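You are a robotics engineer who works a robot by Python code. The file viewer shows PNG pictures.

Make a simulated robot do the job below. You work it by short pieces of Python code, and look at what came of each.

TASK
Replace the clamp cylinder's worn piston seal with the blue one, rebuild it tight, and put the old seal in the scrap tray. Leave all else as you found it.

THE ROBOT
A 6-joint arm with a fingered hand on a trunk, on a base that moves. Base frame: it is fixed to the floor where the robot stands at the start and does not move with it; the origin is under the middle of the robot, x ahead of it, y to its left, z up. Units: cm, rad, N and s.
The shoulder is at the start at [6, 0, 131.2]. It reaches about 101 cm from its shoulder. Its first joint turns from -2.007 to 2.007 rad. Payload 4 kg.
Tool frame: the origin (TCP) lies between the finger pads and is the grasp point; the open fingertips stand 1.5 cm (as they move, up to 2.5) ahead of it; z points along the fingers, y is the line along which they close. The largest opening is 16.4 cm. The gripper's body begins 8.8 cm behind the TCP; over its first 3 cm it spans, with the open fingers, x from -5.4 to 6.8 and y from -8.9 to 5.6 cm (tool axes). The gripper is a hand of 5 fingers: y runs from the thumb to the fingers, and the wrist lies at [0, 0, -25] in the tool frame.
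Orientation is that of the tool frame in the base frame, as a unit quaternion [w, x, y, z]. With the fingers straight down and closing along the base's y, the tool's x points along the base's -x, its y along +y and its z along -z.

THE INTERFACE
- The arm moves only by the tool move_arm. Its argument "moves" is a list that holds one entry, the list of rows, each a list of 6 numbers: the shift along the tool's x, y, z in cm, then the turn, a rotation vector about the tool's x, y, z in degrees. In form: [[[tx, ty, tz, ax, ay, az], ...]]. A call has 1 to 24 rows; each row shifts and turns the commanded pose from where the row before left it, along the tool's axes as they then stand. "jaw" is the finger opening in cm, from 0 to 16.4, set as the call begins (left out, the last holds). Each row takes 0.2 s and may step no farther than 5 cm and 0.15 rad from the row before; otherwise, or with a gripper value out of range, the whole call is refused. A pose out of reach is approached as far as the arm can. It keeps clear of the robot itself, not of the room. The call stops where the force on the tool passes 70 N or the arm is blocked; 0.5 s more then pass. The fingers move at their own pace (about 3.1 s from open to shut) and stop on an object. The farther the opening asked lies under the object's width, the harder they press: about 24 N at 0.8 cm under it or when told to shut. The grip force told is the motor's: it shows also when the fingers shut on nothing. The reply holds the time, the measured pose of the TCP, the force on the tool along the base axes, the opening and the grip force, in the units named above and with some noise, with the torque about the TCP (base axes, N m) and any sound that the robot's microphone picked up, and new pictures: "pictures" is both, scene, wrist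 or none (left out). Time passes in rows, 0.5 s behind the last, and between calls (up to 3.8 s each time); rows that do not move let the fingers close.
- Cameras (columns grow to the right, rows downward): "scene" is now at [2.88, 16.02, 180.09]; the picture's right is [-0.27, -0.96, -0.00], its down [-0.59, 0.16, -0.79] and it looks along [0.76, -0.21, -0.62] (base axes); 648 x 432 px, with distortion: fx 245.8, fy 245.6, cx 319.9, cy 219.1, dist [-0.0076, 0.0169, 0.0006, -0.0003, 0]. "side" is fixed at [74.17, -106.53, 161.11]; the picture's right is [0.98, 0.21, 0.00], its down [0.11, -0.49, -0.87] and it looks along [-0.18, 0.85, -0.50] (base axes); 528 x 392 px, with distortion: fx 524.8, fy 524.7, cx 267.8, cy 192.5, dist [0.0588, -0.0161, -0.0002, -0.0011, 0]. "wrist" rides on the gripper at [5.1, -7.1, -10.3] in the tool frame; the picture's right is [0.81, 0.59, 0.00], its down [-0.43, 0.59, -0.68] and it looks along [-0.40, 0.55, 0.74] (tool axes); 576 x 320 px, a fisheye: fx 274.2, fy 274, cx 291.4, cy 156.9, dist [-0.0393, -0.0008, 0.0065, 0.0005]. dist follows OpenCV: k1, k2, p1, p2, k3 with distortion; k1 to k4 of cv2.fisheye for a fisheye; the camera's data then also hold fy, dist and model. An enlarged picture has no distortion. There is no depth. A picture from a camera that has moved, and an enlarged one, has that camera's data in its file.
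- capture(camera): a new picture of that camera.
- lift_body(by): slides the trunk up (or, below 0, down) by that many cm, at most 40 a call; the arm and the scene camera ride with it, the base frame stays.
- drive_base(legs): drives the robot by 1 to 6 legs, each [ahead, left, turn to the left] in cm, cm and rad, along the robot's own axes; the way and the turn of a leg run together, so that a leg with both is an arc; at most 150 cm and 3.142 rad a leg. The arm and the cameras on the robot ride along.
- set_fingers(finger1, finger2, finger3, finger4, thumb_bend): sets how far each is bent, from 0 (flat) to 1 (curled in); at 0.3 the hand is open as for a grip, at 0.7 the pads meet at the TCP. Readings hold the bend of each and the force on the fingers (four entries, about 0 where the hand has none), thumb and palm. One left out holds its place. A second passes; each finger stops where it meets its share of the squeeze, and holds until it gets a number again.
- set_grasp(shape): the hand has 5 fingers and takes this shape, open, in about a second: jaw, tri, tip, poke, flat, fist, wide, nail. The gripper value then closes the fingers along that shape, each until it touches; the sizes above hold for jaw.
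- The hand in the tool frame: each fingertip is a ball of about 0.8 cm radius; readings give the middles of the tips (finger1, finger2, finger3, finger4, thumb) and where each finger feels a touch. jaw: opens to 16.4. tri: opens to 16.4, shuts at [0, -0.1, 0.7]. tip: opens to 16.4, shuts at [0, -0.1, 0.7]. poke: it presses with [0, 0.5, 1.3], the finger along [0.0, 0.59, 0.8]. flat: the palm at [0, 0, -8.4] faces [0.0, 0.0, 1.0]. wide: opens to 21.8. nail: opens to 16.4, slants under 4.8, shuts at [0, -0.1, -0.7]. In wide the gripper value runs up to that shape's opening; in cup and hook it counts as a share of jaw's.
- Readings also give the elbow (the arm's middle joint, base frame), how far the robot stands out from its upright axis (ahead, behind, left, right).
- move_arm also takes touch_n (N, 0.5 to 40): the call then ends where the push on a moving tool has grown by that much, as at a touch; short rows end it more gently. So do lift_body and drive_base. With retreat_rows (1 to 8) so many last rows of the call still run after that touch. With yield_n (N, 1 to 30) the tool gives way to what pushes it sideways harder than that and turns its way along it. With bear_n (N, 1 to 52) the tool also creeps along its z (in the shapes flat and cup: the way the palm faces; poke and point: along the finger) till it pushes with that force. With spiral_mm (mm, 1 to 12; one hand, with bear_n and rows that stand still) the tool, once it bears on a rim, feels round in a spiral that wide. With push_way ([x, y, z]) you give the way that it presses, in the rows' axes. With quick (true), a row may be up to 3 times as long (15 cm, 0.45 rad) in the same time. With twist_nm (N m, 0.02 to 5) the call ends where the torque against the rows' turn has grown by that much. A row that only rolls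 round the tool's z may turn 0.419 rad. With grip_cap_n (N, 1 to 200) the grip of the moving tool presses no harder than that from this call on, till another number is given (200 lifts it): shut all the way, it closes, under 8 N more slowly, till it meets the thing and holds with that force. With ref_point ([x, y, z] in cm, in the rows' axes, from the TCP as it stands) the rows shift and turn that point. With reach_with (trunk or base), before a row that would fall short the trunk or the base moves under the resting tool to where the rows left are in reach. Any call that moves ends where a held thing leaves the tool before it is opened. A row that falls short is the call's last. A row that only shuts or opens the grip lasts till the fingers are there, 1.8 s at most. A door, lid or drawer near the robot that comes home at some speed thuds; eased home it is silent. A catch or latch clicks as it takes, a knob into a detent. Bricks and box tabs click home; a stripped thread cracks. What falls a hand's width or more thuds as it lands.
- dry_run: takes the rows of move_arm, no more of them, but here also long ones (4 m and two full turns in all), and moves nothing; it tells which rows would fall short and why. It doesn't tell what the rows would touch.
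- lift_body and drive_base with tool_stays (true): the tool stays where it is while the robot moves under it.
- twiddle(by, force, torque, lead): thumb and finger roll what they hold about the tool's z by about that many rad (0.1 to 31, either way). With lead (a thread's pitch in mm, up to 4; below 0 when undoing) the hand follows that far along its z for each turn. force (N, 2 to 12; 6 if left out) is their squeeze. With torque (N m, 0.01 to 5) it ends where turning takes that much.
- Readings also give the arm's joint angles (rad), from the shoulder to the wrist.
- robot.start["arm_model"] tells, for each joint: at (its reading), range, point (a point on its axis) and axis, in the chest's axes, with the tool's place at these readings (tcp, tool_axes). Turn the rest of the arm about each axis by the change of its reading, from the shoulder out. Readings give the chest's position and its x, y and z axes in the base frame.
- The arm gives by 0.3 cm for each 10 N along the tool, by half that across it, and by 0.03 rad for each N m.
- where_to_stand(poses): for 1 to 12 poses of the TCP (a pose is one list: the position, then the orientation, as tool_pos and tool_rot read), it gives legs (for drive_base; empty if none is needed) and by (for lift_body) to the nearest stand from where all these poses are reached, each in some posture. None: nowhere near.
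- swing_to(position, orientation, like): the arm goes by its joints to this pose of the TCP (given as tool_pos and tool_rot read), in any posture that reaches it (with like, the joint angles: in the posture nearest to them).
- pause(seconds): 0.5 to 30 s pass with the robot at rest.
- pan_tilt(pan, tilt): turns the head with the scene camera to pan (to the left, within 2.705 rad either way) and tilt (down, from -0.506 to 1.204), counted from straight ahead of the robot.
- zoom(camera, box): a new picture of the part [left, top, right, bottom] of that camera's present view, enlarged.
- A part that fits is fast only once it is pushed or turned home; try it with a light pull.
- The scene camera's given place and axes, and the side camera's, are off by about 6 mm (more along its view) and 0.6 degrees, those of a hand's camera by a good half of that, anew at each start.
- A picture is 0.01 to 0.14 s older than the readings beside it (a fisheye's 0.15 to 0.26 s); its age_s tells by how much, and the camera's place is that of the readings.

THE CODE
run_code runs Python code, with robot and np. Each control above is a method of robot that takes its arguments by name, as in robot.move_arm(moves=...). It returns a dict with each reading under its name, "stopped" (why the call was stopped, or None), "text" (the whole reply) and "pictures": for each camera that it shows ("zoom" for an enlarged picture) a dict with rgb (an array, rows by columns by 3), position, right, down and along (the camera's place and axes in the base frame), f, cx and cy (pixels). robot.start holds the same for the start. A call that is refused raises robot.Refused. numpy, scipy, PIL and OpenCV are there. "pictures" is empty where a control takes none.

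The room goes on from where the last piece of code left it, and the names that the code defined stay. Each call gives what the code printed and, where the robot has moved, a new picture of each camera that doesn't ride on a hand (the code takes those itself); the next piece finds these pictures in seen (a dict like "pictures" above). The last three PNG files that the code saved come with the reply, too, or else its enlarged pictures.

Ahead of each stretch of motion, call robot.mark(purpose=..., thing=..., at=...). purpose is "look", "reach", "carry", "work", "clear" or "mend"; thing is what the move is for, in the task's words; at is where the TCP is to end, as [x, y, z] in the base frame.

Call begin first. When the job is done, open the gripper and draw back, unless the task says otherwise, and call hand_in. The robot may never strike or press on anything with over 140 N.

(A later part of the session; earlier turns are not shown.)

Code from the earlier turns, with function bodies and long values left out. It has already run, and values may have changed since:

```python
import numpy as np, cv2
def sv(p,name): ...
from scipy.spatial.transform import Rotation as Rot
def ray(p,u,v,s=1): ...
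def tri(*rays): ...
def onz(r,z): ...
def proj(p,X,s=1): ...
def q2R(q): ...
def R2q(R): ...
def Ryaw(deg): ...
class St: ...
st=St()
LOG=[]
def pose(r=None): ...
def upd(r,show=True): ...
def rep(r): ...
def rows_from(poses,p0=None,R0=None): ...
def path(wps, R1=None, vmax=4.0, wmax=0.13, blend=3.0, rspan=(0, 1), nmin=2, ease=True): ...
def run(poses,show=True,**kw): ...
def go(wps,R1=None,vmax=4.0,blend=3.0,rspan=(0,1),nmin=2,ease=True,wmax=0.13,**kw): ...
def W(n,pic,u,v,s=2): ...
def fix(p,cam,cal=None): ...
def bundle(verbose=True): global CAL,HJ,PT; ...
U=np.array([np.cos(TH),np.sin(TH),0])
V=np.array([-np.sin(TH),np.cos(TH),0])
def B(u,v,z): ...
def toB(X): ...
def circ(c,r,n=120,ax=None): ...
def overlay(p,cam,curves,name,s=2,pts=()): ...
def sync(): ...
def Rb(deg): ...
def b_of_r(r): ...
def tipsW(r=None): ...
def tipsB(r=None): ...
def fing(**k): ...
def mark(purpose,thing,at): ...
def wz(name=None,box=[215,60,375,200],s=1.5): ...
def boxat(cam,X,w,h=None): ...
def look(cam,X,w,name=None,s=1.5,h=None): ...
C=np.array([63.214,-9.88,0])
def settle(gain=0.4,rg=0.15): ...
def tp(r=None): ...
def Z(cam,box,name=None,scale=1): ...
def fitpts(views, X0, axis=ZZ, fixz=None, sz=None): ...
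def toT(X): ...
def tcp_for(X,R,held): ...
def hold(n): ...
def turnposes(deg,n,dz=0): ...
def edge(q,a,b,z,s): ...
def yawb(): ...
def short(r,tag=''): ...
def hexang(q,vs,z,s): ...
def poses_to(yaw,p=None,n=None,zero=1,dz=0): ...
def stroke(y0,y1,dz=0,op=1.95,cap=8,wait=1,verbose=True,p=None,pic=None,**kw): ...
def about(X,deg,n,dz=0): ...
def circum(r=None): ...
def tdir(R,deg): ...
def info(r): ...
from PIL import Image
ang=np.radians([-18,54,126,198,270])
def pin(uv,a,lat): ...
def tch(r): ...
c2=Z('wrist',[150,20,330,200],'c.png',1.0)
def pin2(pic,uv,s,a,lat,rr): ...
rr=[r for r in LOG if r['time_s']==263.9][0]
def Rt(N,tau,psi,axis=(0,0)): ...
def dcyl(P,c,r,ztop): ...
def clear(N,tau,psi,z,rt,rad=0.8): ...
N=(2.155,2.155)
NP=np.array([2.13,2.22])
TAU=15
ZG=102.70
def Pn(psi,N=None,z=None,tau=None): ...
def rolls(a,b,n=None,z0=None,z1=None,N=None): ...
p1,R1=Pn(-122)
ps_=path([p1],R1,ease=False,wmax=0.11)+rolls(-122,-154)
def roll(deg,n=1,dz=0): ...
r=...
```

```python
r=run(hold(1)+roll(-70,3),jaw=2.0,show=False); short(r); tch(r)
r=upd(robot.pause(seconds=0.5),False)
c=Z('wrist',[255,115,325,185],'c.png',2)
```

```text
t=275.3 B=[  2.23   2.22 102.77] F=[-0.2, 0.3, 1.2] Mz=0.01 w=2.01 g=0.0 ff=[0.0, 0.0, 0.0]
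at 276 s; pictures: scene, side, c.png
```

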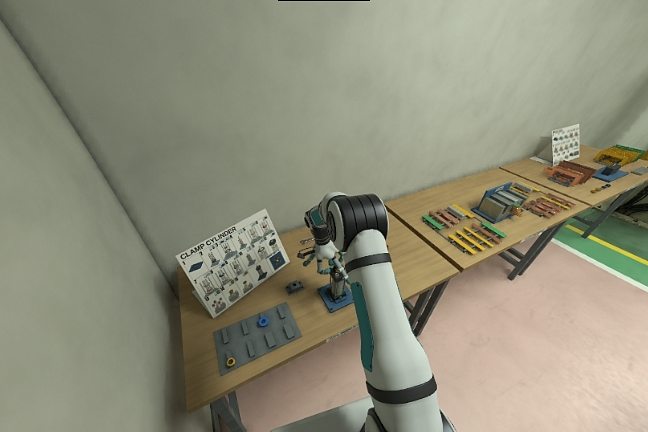

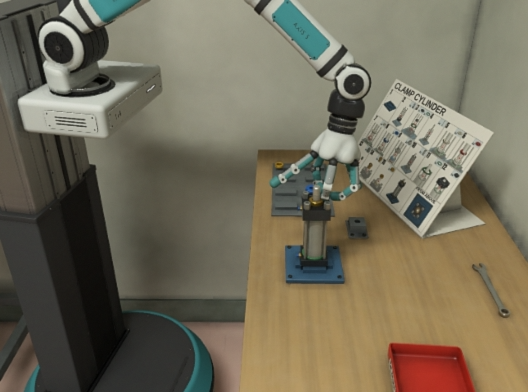

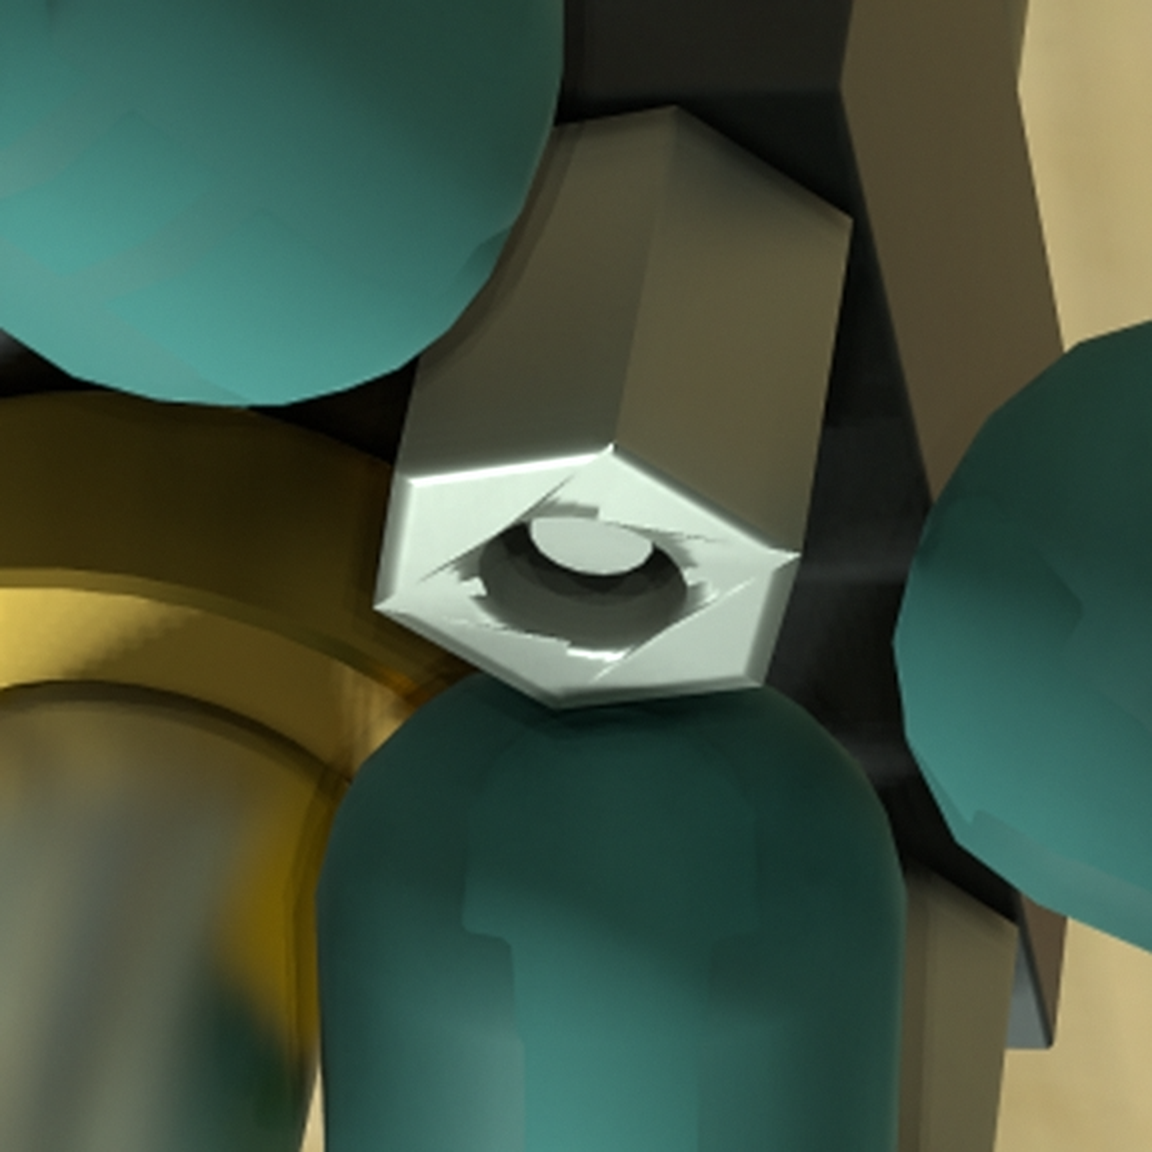

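```python
import cv2
from scipy.ndimage import map_coordinates, gaussian_filter
from scipy.optimize import minimize
def pj(q,X):
    d=np.atleast_2d(X)-np.array(q['position']); z=d@np.array(q['along'])
    return np.c_[q['cx']+q['f']*(d@np.array(q['right']))/z,q['cy']+q['f']*(d@np.array(q['down']))/z]
def Bv(P): P=np.atleast_2d(P); return np.array([C[0],C[1],0])+P[:,:1]*U+P[:,1:2]*V+P[:,2:3]*np.array([0,0,1.])
def grads(pic,sig):
    g=np.sqrt(pic['rgb'].astype(float)); 
    return [(gaussian_filter(g[...,k],sig,order=(0,1)),gaussian_filter(g[...,k],sig,order=(1,0))) for k in range(3)]
def escore(G,P,Nn,cap=0.6):
    s=0
    for gx,gy in G:
        s=s+(map_coordinates(gx,[P[:,1],P[:,0]],order=1)*Nn[:,0]+map_coordinates(gy,[P[:,1],P[:,0]],order=1)*Nn[:,1])**2
    return np.minimum(np.sqrt(s),cap).mean()
def hexpts(q,u,v,z,th,Rr=0.745):
    a=np.radians(th+60*np.arange(7)); Vv=pj(q,Bv(np.c_[u+Rr*np.cos(a),v+Rr*np.sin(a),np.full(7,z)]))
    t=np.linspace(0.1,0.9,7)[:,None]; P=[];Nn=[]
    for i in range(6):
        e=Vv[i+1]-Vv[i]; P.append(Vv[i]+t*e); Nn.append(np.tile(np.array([-e[1],e[0]])/np.linalg.norm(e),(7,1)))
    return np.vstack(P),np.vstack(Nn),Vv
def circpts(q,u,v,z,Rr,n=36):
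    a=np.linspace(0,2*np.pi,n+1); Vv=pj(q,Bv(np.c_[u+Rr*np.cos(a),v+Rr*np.sin(a),np.full(n+1,z)]))
    e=np.diff(Vv,axis=0); return (Vv[1:]+Vv[:-1])/2,np.c_[-e[:,1],e[:,0]]/np.linalg.norm(e,axis=1)[:,None],Vv
def hexfit(pic,N,z=103.38,span=0.3,name=None):
    q=fix(pic,pic['cam']); G=grads(pic,3.0); best=[]
    for du in np.arange(-span,span+.01,0.075):
        for dv in np.arange(-span,span+.01,0.075):
            for th in range(-30,30,8):
                P,Nn,_=hexpts(q,N[0]+du,N[1]+dv,z,th); P2,N2,_=circpts(q,N[0]+du,N[1]+dv,z,0.335,18)
                best.append((escore(G,np.vstack([P,P2]),np.vstack([Nn,N2]),0.35),N[0]+du,N[1]+dv,th))
    best.sort(reverse=True); G=grads(pic,1.5); res=[]
    def f(x):
        P,Nn,_=hexpts(q,x[0],x[1],z,x[2]*100); P2,N2,_=circpts(q,x[0],x[1],z,0.335,18)
        return -escore(G,np.vstack([P,P2]),np.vstack([Nn,N2]))
    for b_ in best[:5]:
        x0=np.array([b_[1],b_[2],b_[3]/100]); o=minimize(f,x0,method='Nelder-Mead',options=dict(initial_simplex=np.vstack([x0,x0+0.03*np.eye(3)]),xatol=2e-3,fatol=1e-4)); res.append((o.fun,*o.x))
    s,u,v,th=min(res); th=(th*100+30)%60-30
    # stud top: far half of its rim
    ds=np.arange(0.05,0.9,0.005); sc=[]
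    for d in ds:
        P,Nn,_=circpts(q,u,v,z-d,0.2,36); cc=pj(q,Bv([u,v,z]))[0]; c2=pj(q,Bv([u,v,z-d]))[0]; w=(cc-c2)/np.linalg.norm(cc-c2)
        m=((P-c2)@w)>0.35*np.abs((P-c2)@w).max(); sc.append(escore(G,P[m],Nn[m],3))
    d=ds[int(np.argmax(sc))]
    if name:
        im=cv2.resize(pic['rgb'],None,fx=2,fy=2,interpolation=cv2.INTER_CUBIC)
        for Vv,col in ((hexpts(q,u,v,z,th)[2],(255,0,0)),(circpts(q,u,v,z,0.335)[2],(255,0,0)),(circpts(q,u,v,z-d,0.2)[2],(0,0,255))):
            cv2.polylines(im,[np.round(Vv*2+0.5).astype(np.int32)],False,col,1)
        Image.fromarray(im).save(name)
    return np.round([u,v,th,d,-s],3)
print(hexfit(c,NP,name='a.png'))
```

```text
[ 2.094  2.197 11.443  0.19   0.589]
at 276 s; pictures: a.png
```

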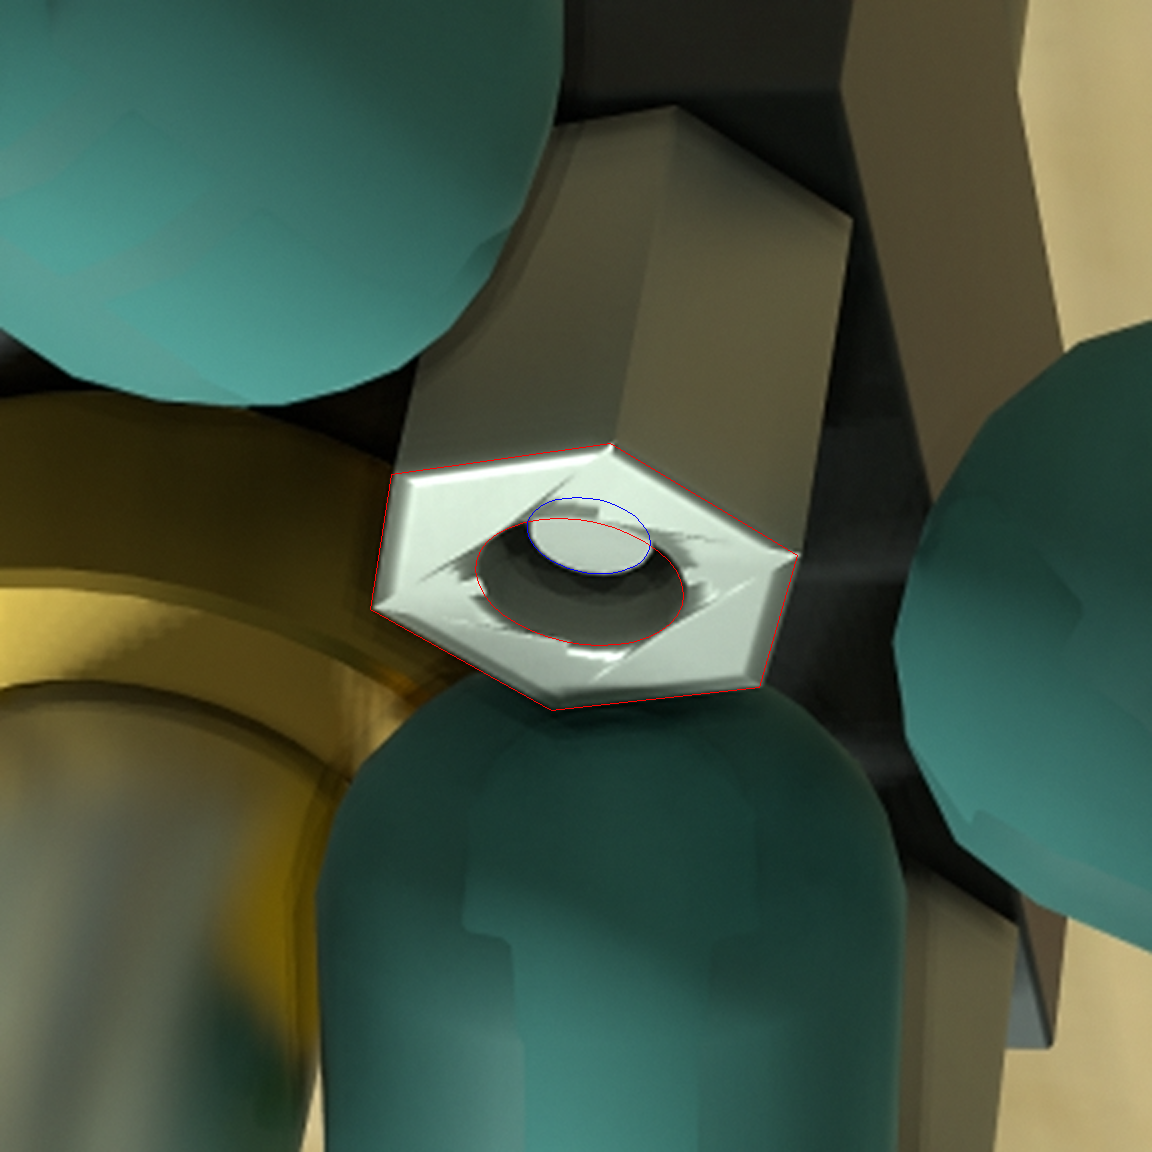

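```python
ZTOP=103.38
def nstroke(deg=70,cap=24,n=3,dz=0,op=2.0,fit=True,name=None,**kw):
    r=run(hold(1)+roll(deg,n,dz),jaw=0,grip_cap_n=cap,show=False,**kw); short(r,'turn')
    if r['stopped'] or np.hypot(*r['force'][:2])>4.0 or r['grip_width']<0.45: tch(r); return None
    ps_=hold(1)+roll(-deg,3); r=run(ps_+[ps_[-1]],jaw=op,show=False)
    if r['stopped'] or max(r['finger forces'])>1: short(r,'back'); tch(r); return None
    if fit:
        c=Z('wrist',[255,115,325,185],None,1); h=hexfit(c,NP,ZTOP,span=0.15,name=name); print('    nut',h); return h
    return r
for i in range(3):
    h=nstroke(name='abc'[i]+'.png')
    if h is None: break
```

```text
turn t=277.7 B=[  2.22   2.28 102.8 ] F=[-0.8, 2.2, 0.3] Mz=0.01 w=0.79 g=24.1 ff=[10.9, 15.7, 22.2] 
    nut [2.152 2.152 7.577 0.205 0.584]
turn t=281.5 B=[  2.18   2.35 102.68] F=[-0.3, 2.1, 1.5] Mz=-0.03 w=0.97 g=18.8 ff=[9.9, 15.6, 21.6] 
    nut [2.124 2.117 9.33  0.215 0.574]
turn t=285.7 B=[  2.07   2.3  102.8 ] F=[-0.7, 1.7, 2.2] Mz=-0.02 w=0.95 g=23.6 ff=[11.4, 14.3, 22.8] 
    nut [ 2.096  1.917 13.054  0.225  0.563]
at 288 s; pictures: scene, side, a.png, b.png, c.png
```

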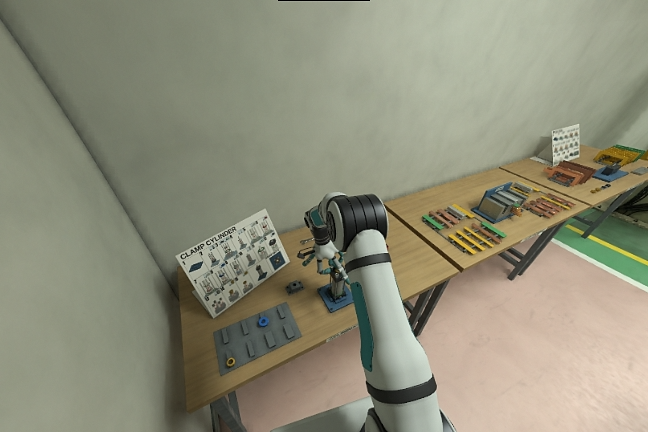

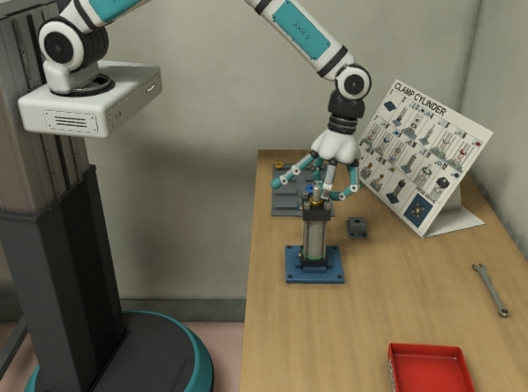

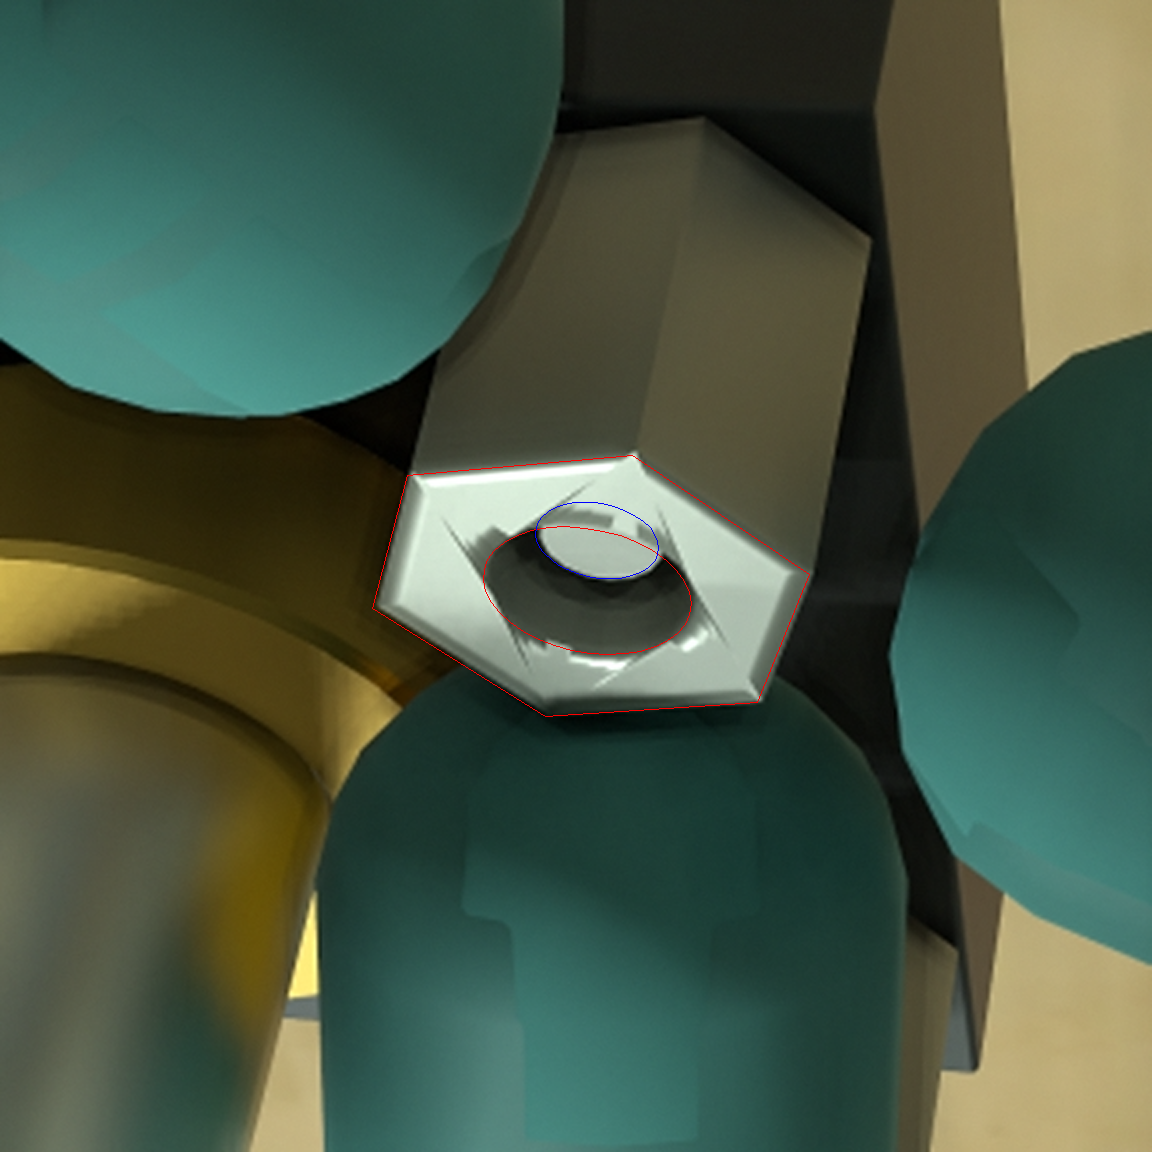

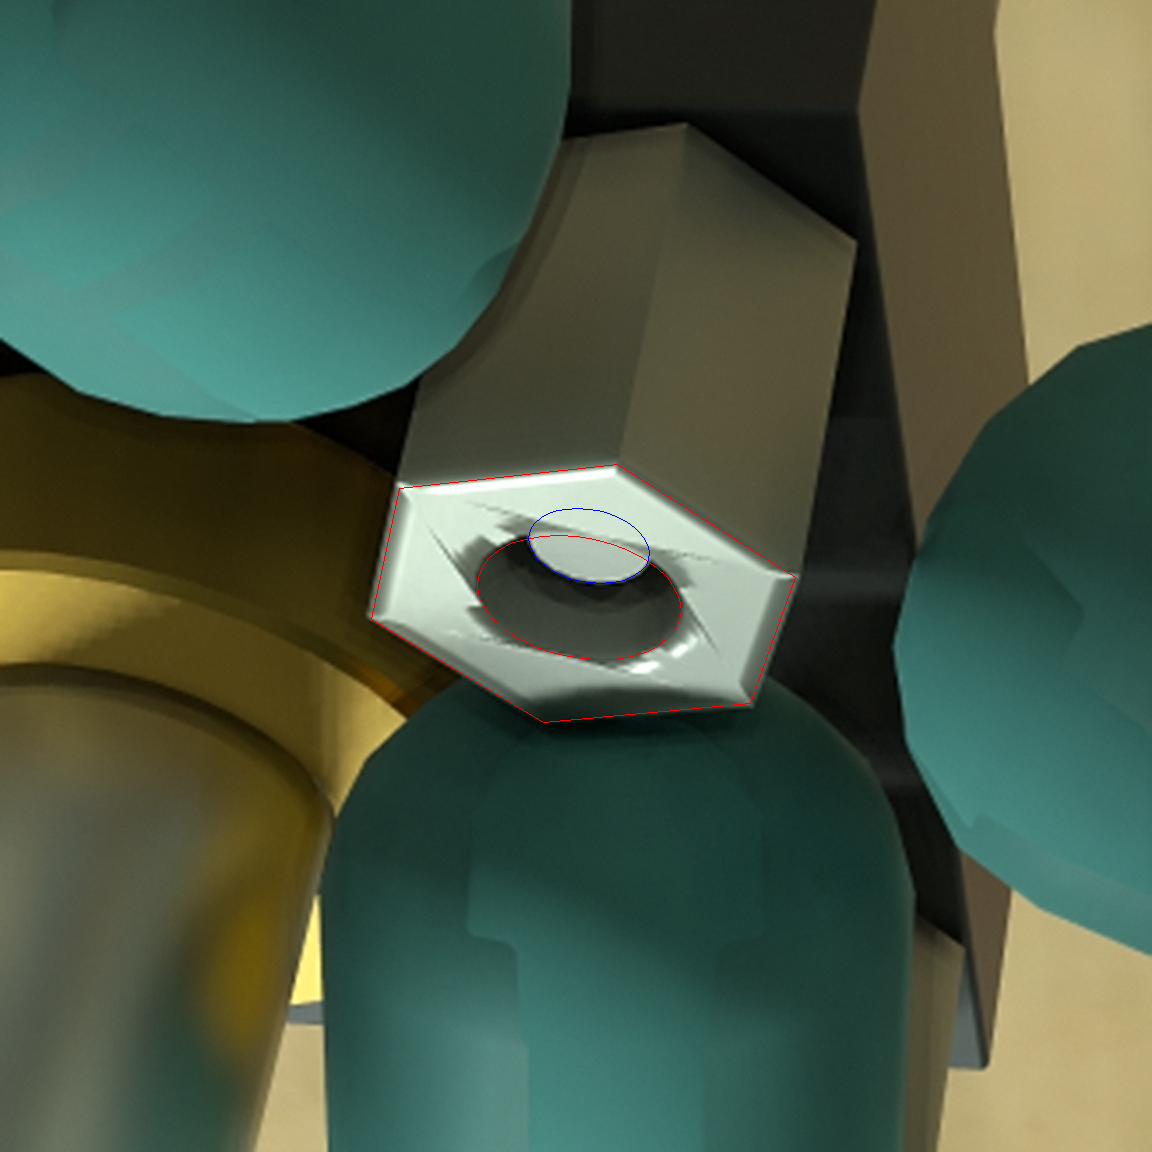

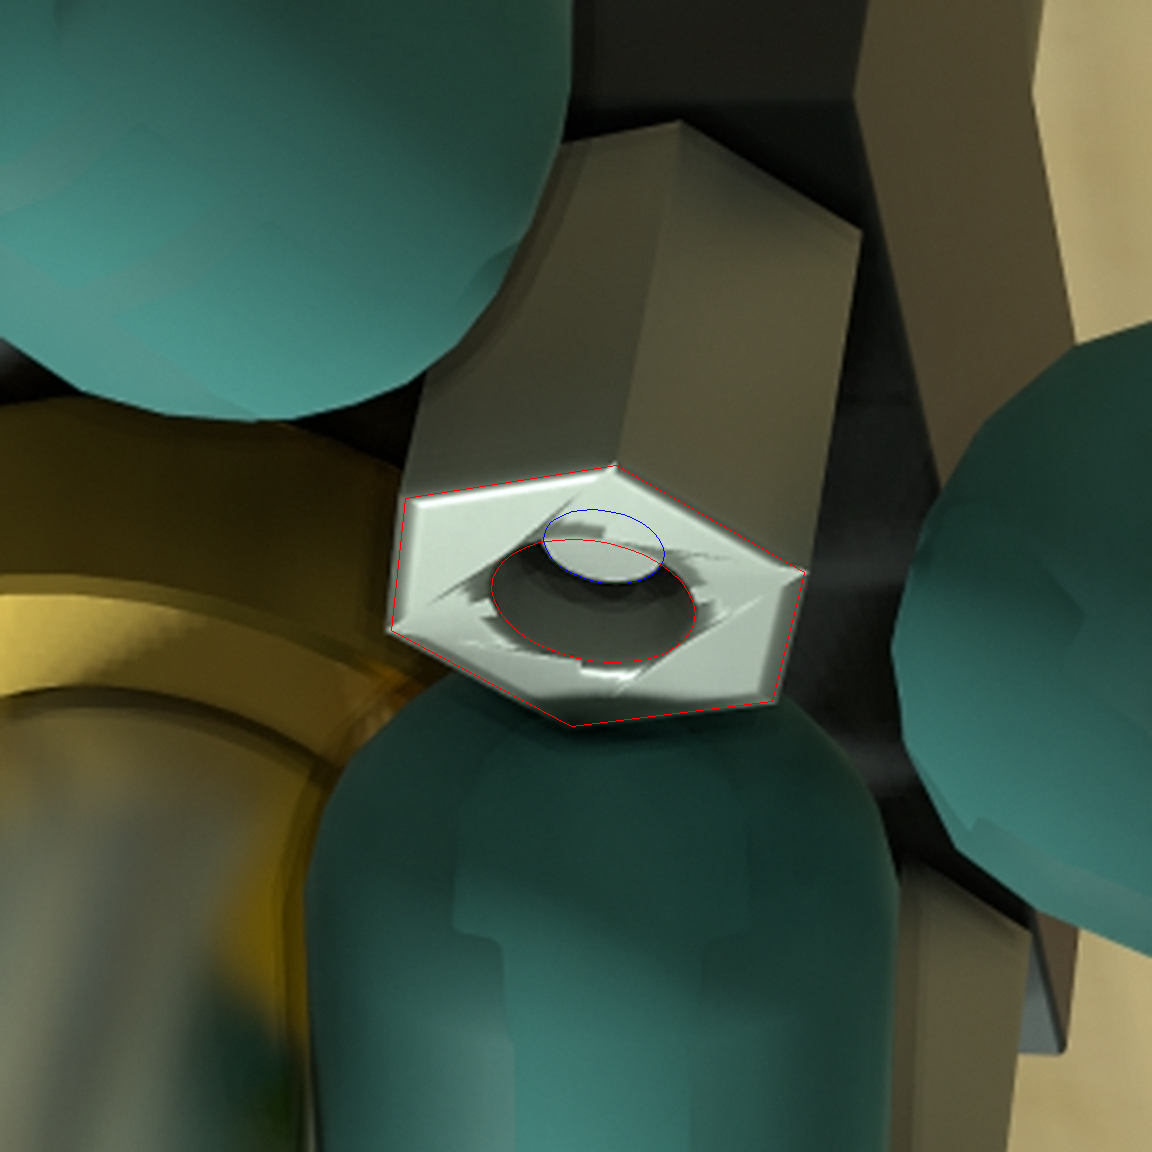

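```python
import time
def nstroke(deg=68,cap=10,n=3,dz=0.0,rise=0.017,op=1.9,fit=False,name=None,quiet=False,**kw):
    global ZTOP
    ps_=hold(1)+roll(deg,n)
    if dz: ps_=ps_+[(ps_[-1][0]+[0,0,dz],ps_[-1][1])]
    r=run(ps_,jaw=0,grip_cap_n=cap,show=False,**kw); r1=r
    if not quiet or dz: short(r,'pull' if dz else 'turn')
    if r['stopped'] or np.hypot(*r['force'][:2])>4.0 or r['grip_width']<0.45: short(r,'!!'); tch(r); return None
    if dz and fit: Z('wrist',[255,115,325,185],'p.png',1)
    ps_=hold(1)+roll(-deg,3)
    ps_=ps_+[(ps_[-1][0]+[0,0,rise-dz],ps_[-1][1])]
    r=run(ps_,jaw=op,show=False); ZTOP+=rise
    if r['stopped'] or max(r['finger forces'])>1: short(r,'back'); tch(r); return None
    if fit:
        c=Z('wrist',[255,115,325,185],None,1); h=hexfit(c,NP,ZTOP,span=0.15,name=name); print('    nut',h,'t',r['time_s']); return h
    return r
ZTOP=103.43
st.cR=st.cR@Rot.from_euler('z',0,degrees=True).as_matrix()
t0=time.time()
for i in range(6):
    h=nstroke(deg=69,dz=0.3 if i==5 else 0,fit=i in(0,2,5),name='c.png')
    if h is None: break
print(time.time()-t0)
```

```text
turn t=290.0 B=[  2.06   2.28 102.73] F=[-2.5, 0.8, 0.8] Mz=-0.04 w=1.02 g=9.9 ff=[4.7, 4.7, 9.5] 
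    nut [2.189 2.306 8.304 0.255 0.587] t 292.1
turn t=294.0 B=[  2.2    2.33 102.75] F=[-0.1, -0.1, 0.8] Mz=-0.02 w=0.85 g=6.8 ff=[5.8, 6.8, 10.3] 
turn t=298.2 B=[  2.17   2.35 102.76] F=[0.5, 0.6, -0.6] Mz=0.03 w=0.96 g=7.1 ff=[4.7, 6.5, 9.5] 
    nut [ 2.242  2.192 10.654  0.285  0.575] t 300.3
turn t=302.2 B=[  2.21   2.26 102.81] F=[1.3, 1.4, 0.3] Mz=-0.02 w=0.91 g=8.7 ff=[4.9, 7.5, 10.3] 
turn t=306.2 B=[  2.12   2.34 102.76] F=[1.0, 2.1, -0.9] Mz=0.01 w=0.94 g=9.8 ff=[5.2, 4.9, 8.5] 
pull t=310.6 B=[  2.28   2.15 103.15] F=[-1.7, 0.4, -2.0] Mz=0.02 w=0.91 g=10.1 ff=[3.8, 3.8, 7.6] 
    nut [ 2.166  2.061 12.268  0.34   0.6  ] t 312.9
67.02391695976257
at 313 s; pictures: scene, side, p.png, c.png
```

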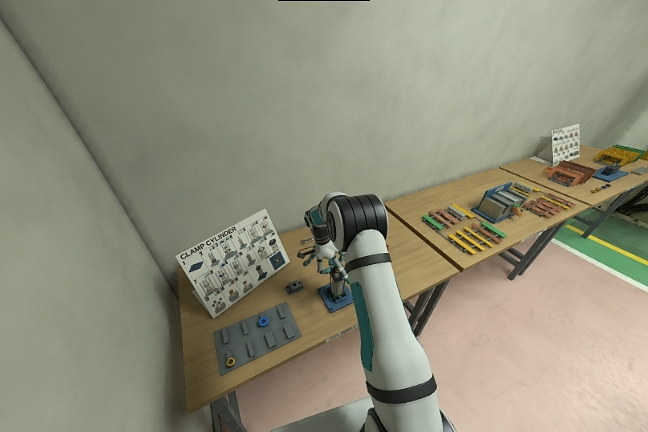

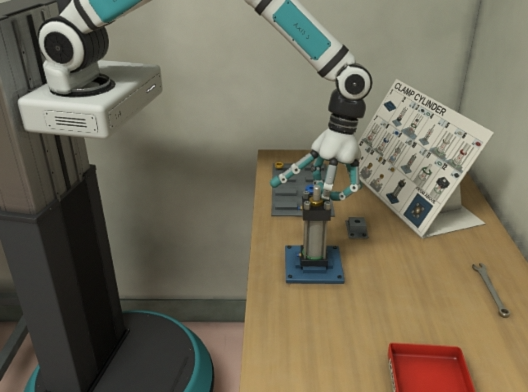

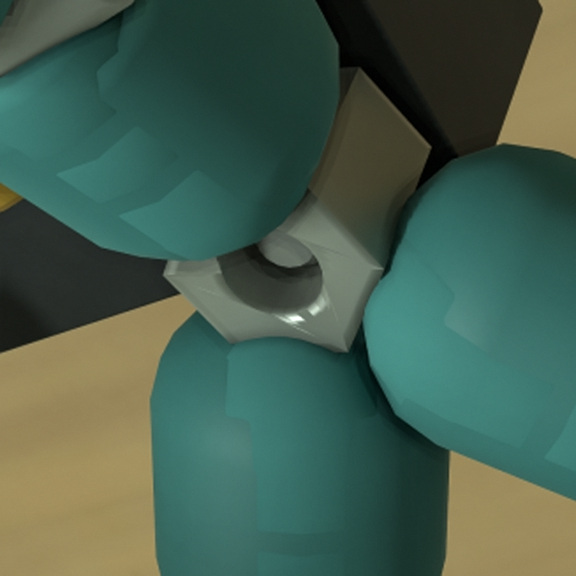

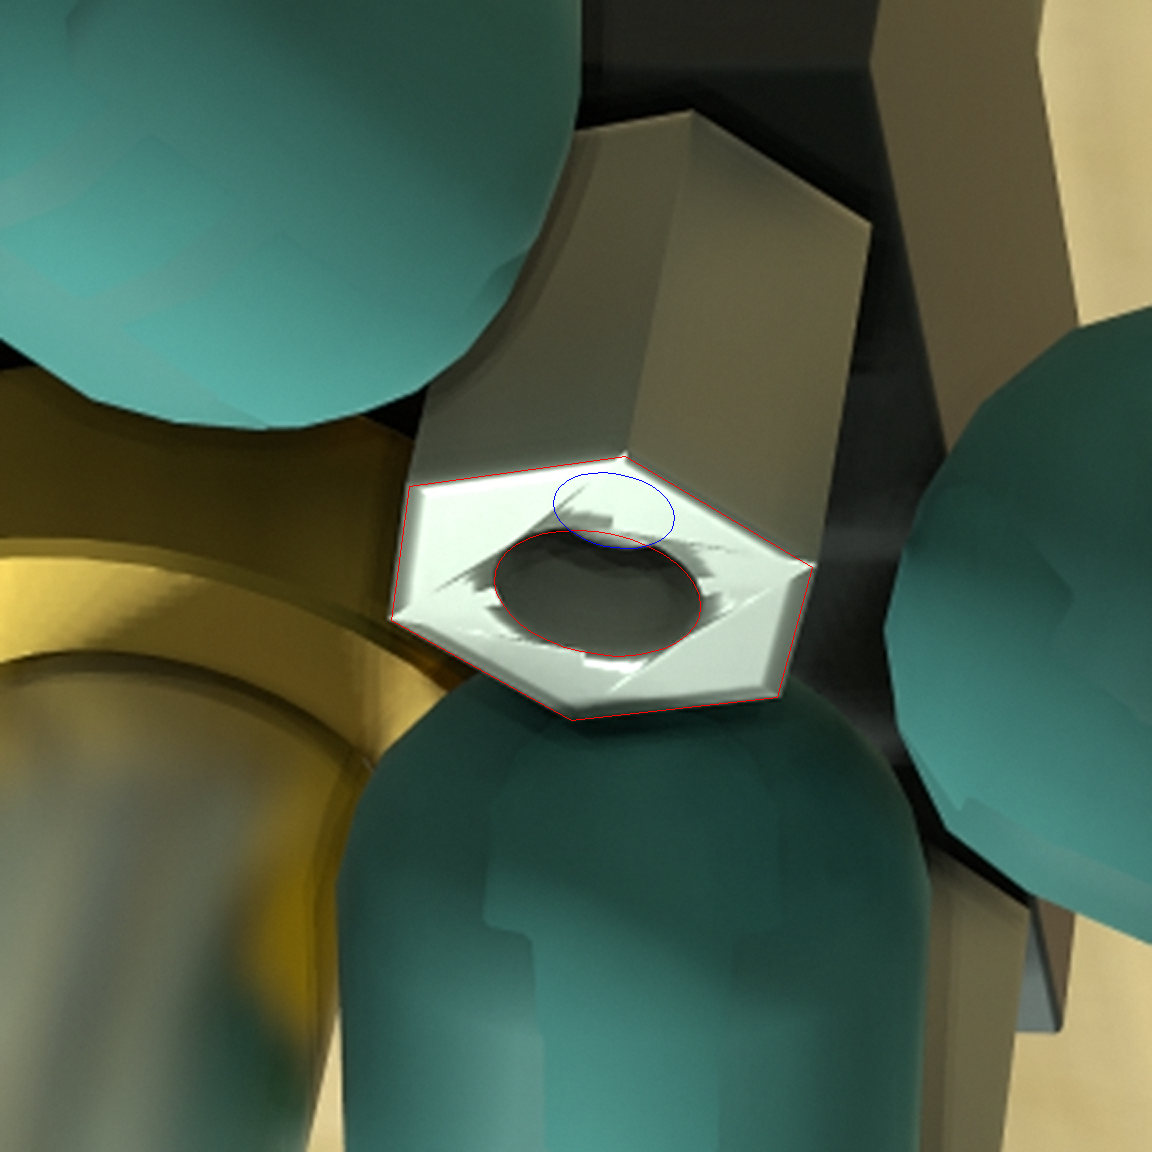

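```python
def nstroke(deg=64,cap=10,dz=0.0,rise=0.0,op=1.9,fit=False,name=None,quiet=False,back=None,**kw):
    global ZTOP
    sg=np.sign(deg); R0=st.cR.copy(); p0=st.cp.copy()
    def rl(d,z=0): return (p0+[0,0,z],R0@Rot.from_euler('z',-d,degrees=True).as_matrix())
    ps_=[rl(sg*0.7),rl(sg*2)]+[rl(sg*2+(deg-sg*2)*k/3) for k in (1,2,3)]
    if dz: ps_.append(rl(deg,dz))
    r=run(ps_,jaw=0,grip_cap_n=cap,show=False,**kw); ZTOP+=0.0167*sg
    if not quiet or dz: short(r,'pull' if dz else 'turn')
    if r['stopped'] or np.hypot(*r['force'][:2])>4.0 or r['grip_width']<0.45: short(r,'!!'); tch(r); return None
    if dz:
        c=Z('wrist',[255,115,325,185],'p.png',1); print('     mean?',r.get('mean force'))
        if r['force'][2]>-1.0: return None
    b_=deg-(deg if back is None else back)
    ps_=[rl(deg,dz),rl(deg-sg*1,rise)]+[rl(deg-sg*1+(b_-deg+sg*1)*k/3,rise) for k in (1,2,3)]
    if not dz and not rise: ps_=[ps_[0]]+[rl(deg+(b_-deg)*k/3) for k in (1,2,3)]
    r=run(ps_,jaw=op,show=False)
    if r['stopped'] or max(r['finger forces'])>1: short(r,'back'); tch(r); return None
    if fit:
        c=Z('wrist',[255,115,325,185],None,1); h=hexfit(c,NP,ZTOP,span=0.15,name=name); print('    nut',h,'t',r['time_s']); return h
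    return r
t0=time.time(); NS=10
for i in range(6):
    h=nstroke(deg=68 if i==0 else 64,back=64,dz=0.3 if i==5 else 0,fit=i in(0,1,2,5),name='c.png'); NS+=1
    if h is None: break
print(time.time()-t0)
```

```text
turn t=314.4 B=[  2.13   2.29 102.84] F=[-0.4, 0.3, 1.1] Mz=-0.03 w=1.07 g=7.2 ff=[4.5, 6.1, 8.8] 
    nut [2.242 2.213 9.034 0.365 0.592] t 316.5
turn t=318.2 B=[  2.     2.21 102.74] F=[-0.2, -0.4, 0.4] Mz=-0.02 w=0.99 g=7.4 ff=[4.0, 4.8, 7.1] 
    nut [2.302 2.196 8.87  0.385 0.6  ] t 320.3
turn t=321.8 B=[  2.23   2.26 102.87] F=[0.8, 0.5, -0.2] Mz=0.01 w=0.97 g=10.0 ff=[3.7, 7.6, 9.0] 
    nut [2.212 2.159 9.338 0.395 0.599] t 324.1
turn t=325.6 B=[  2.21   2.27 102.85] F=[0.1, 0.5, 1.4] Mz=-0.02 w=1.02 g=7.6 ff=[4.0, 6.8, 9.6] 
turn t=329.3 B=[  2.2    2.25 102.81] F=[0.4, 0.4, -0.9] Mz=0.01 w=1.02 g=10.1 ff=[4.5, 6.6, 8.4] 
pull t=333.0 B=[  2.11   2.31 102.96] F=[-1.5, 1.4, -1.3] Mz=-0.01 w=1.05 g=10.2 ff=[3.1, 4.4, 7.5] 
     mean? None
    nut [2.083 2.099 9.488 0.39  0.6  ] t 335.4
55.755027294158936
at 335 s; pictures: scene, side, p.png, c.png
```

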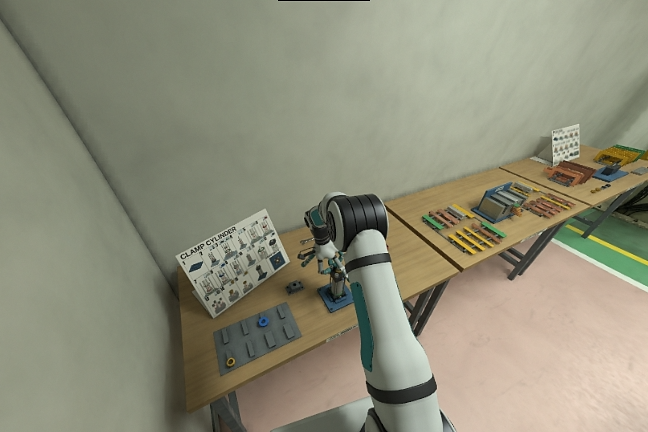

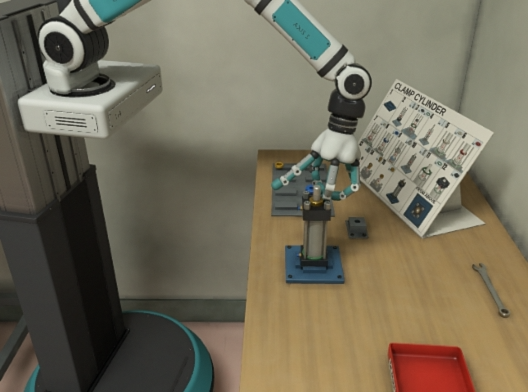

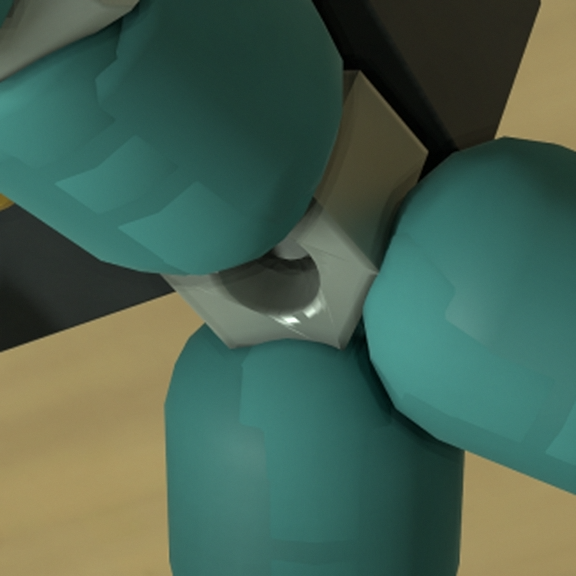

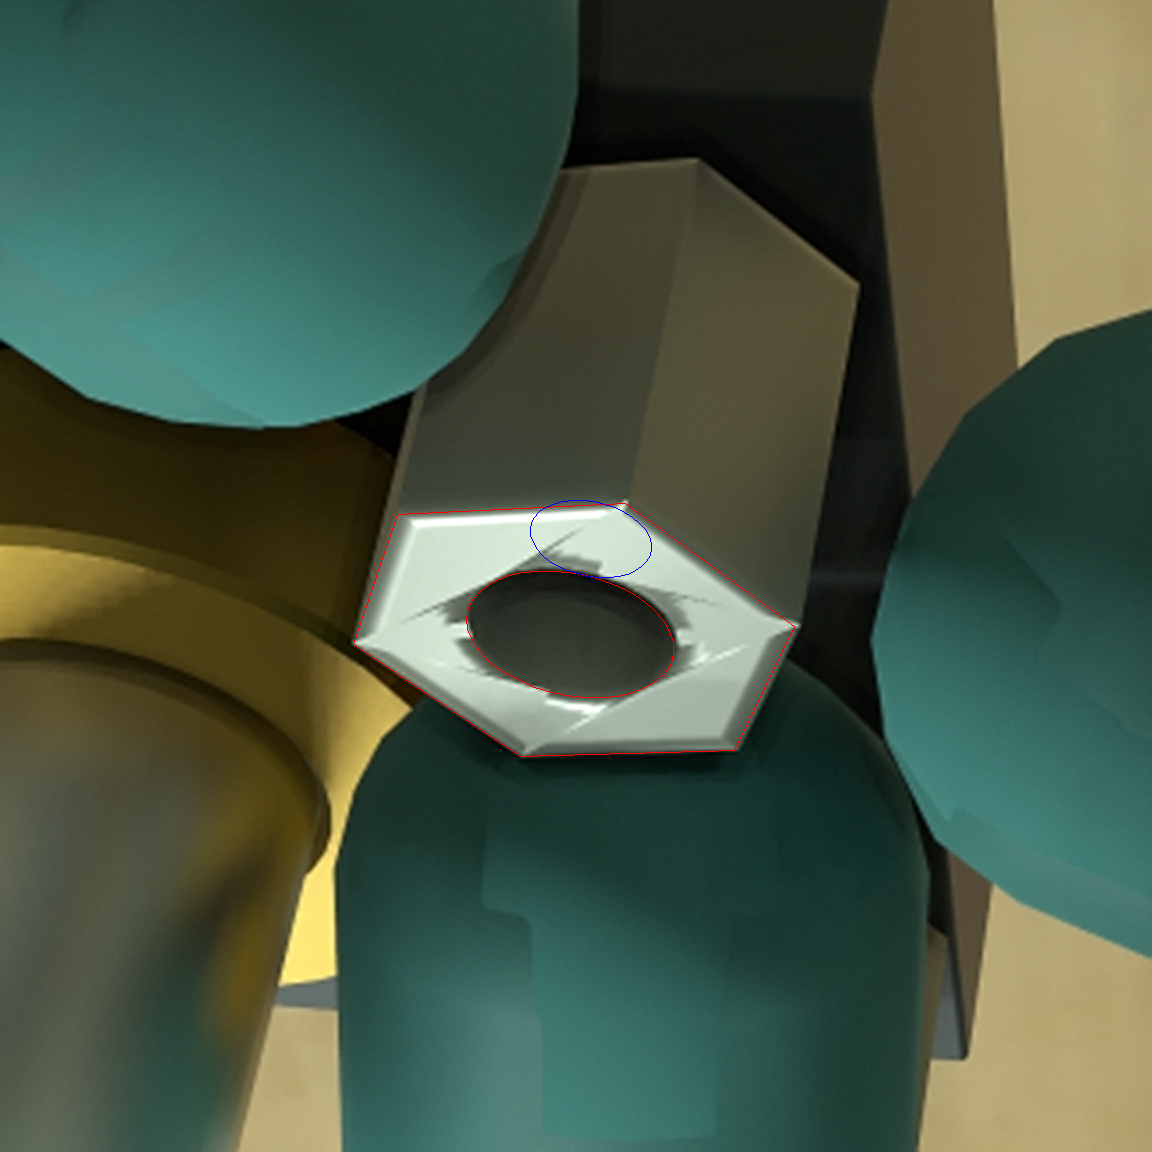

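```python
c=Z('wrist',[255,105,335,185],'c.png',2)
q=fix(c,'wrist'); print(hexfit(c,NP,ZTOP,span=0.2),ZTOP)
b=look('scene',B(1,1,103),14,'b.png',1.5)
```

```text
[2.082 2.103 9.935 0.39  0.6  ] 103.63219999999998
at 335 s; pictures: c.png, b.png
```

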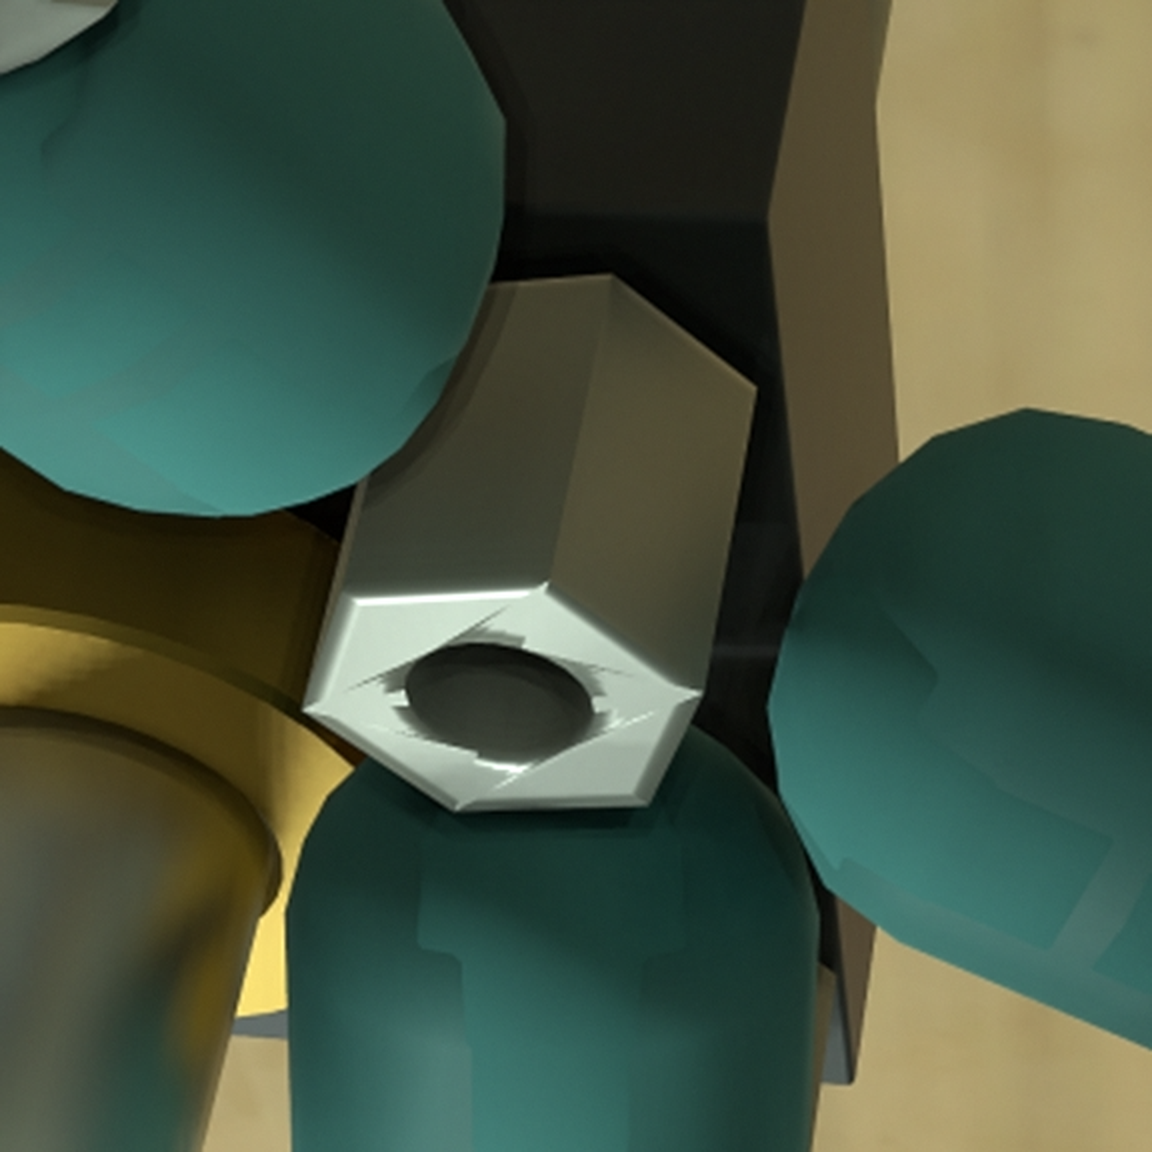

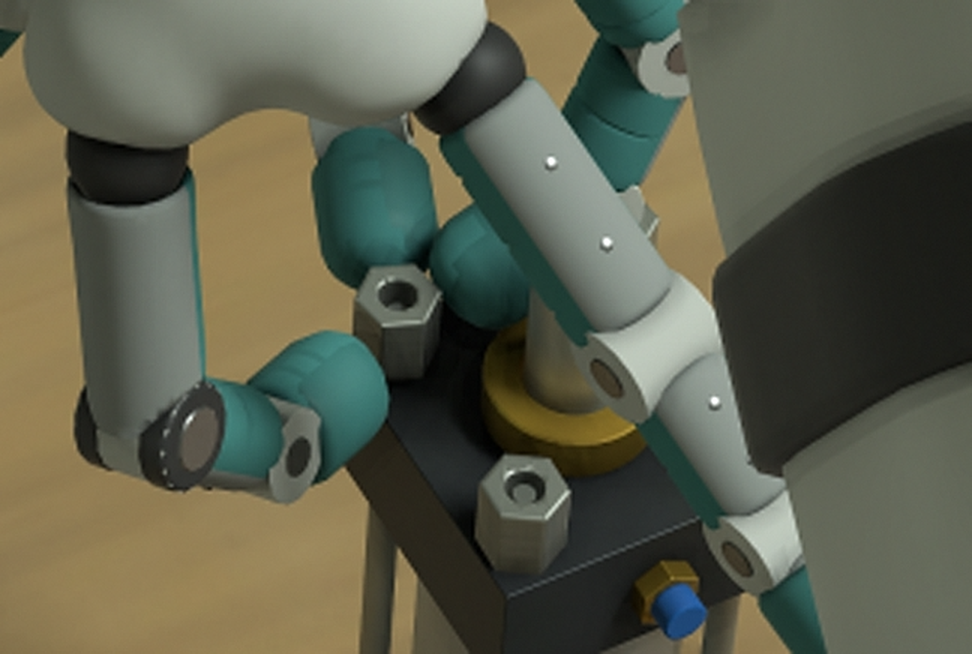

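```python
K=toB(onz(ray(q,768,217,2),101.97)); print(K)
for z in (103.55,103.65,103.75): print(z,toB(onz(ray(q,500,703,2),z))[:2]-K[:2])
t0=time.time()
for i in range(6):
    h=nstroke(dz=0.4 if i==5 else 0,fit=i in(5,),name='c.png'); NS+=1
    if h is None: break
print(time.time()-t0,NS)
```

```text
[  2.884   2.877 101.97 ]
103.55 [-0.819 -0.887]
103.65 [-0.784 -0.751]
103.75 [-0.749 -0.614]
turn t=336.9 B=[  2.19   2.21 102.79] F=[-0.1, 0.3, 0.1] Mz=0.0 w=0.92 g=6.9 ff=[4.8, 7.2, 9.4] 
turn t=340.7 B=[  2.17   2.25 102.82] F=[0.9, 1.8, 0.6] Mz=-0.02 w=0.94 g=7.9 ff=[4.5, 5.8, 8.2] 
turn t=344.4 B=[  2.26   2.42 102.79] F=[0.8, -0.2, 0.3] Mz=-0.01 w=0.92 g=7.1 ff=[5.0, 5.8, 8.2] 
turn t=348.1 B=[  2.2    2.29 102.77] F=[1.6, 1.0, 0.5] Mz=0.0 w=0.89 g=10.2 ff=[4.6, 7.5, 9.9] 
turn t=351.6 B=[  2.13   2.11 102.76] F=[-1.0, 0.6, 0.5] Mz=0.0 w=0.99 g=9.9 ff=[3.9, 5.5, 9.4] 
pull t=355.4 B=[  2.13   2.27 103.07] F=[0.4, 0.9, -4.0] Mz=-0.03 w=0.9 g=10.3 ff=[3.8, 4.0, 6.4] 
     mean? None
    nut [2.284 2.208 8.861 0.4   0.599] t 357.7
47.55629920959473 22
at 358 s; pictures: scene, side, p.png, c.png
```

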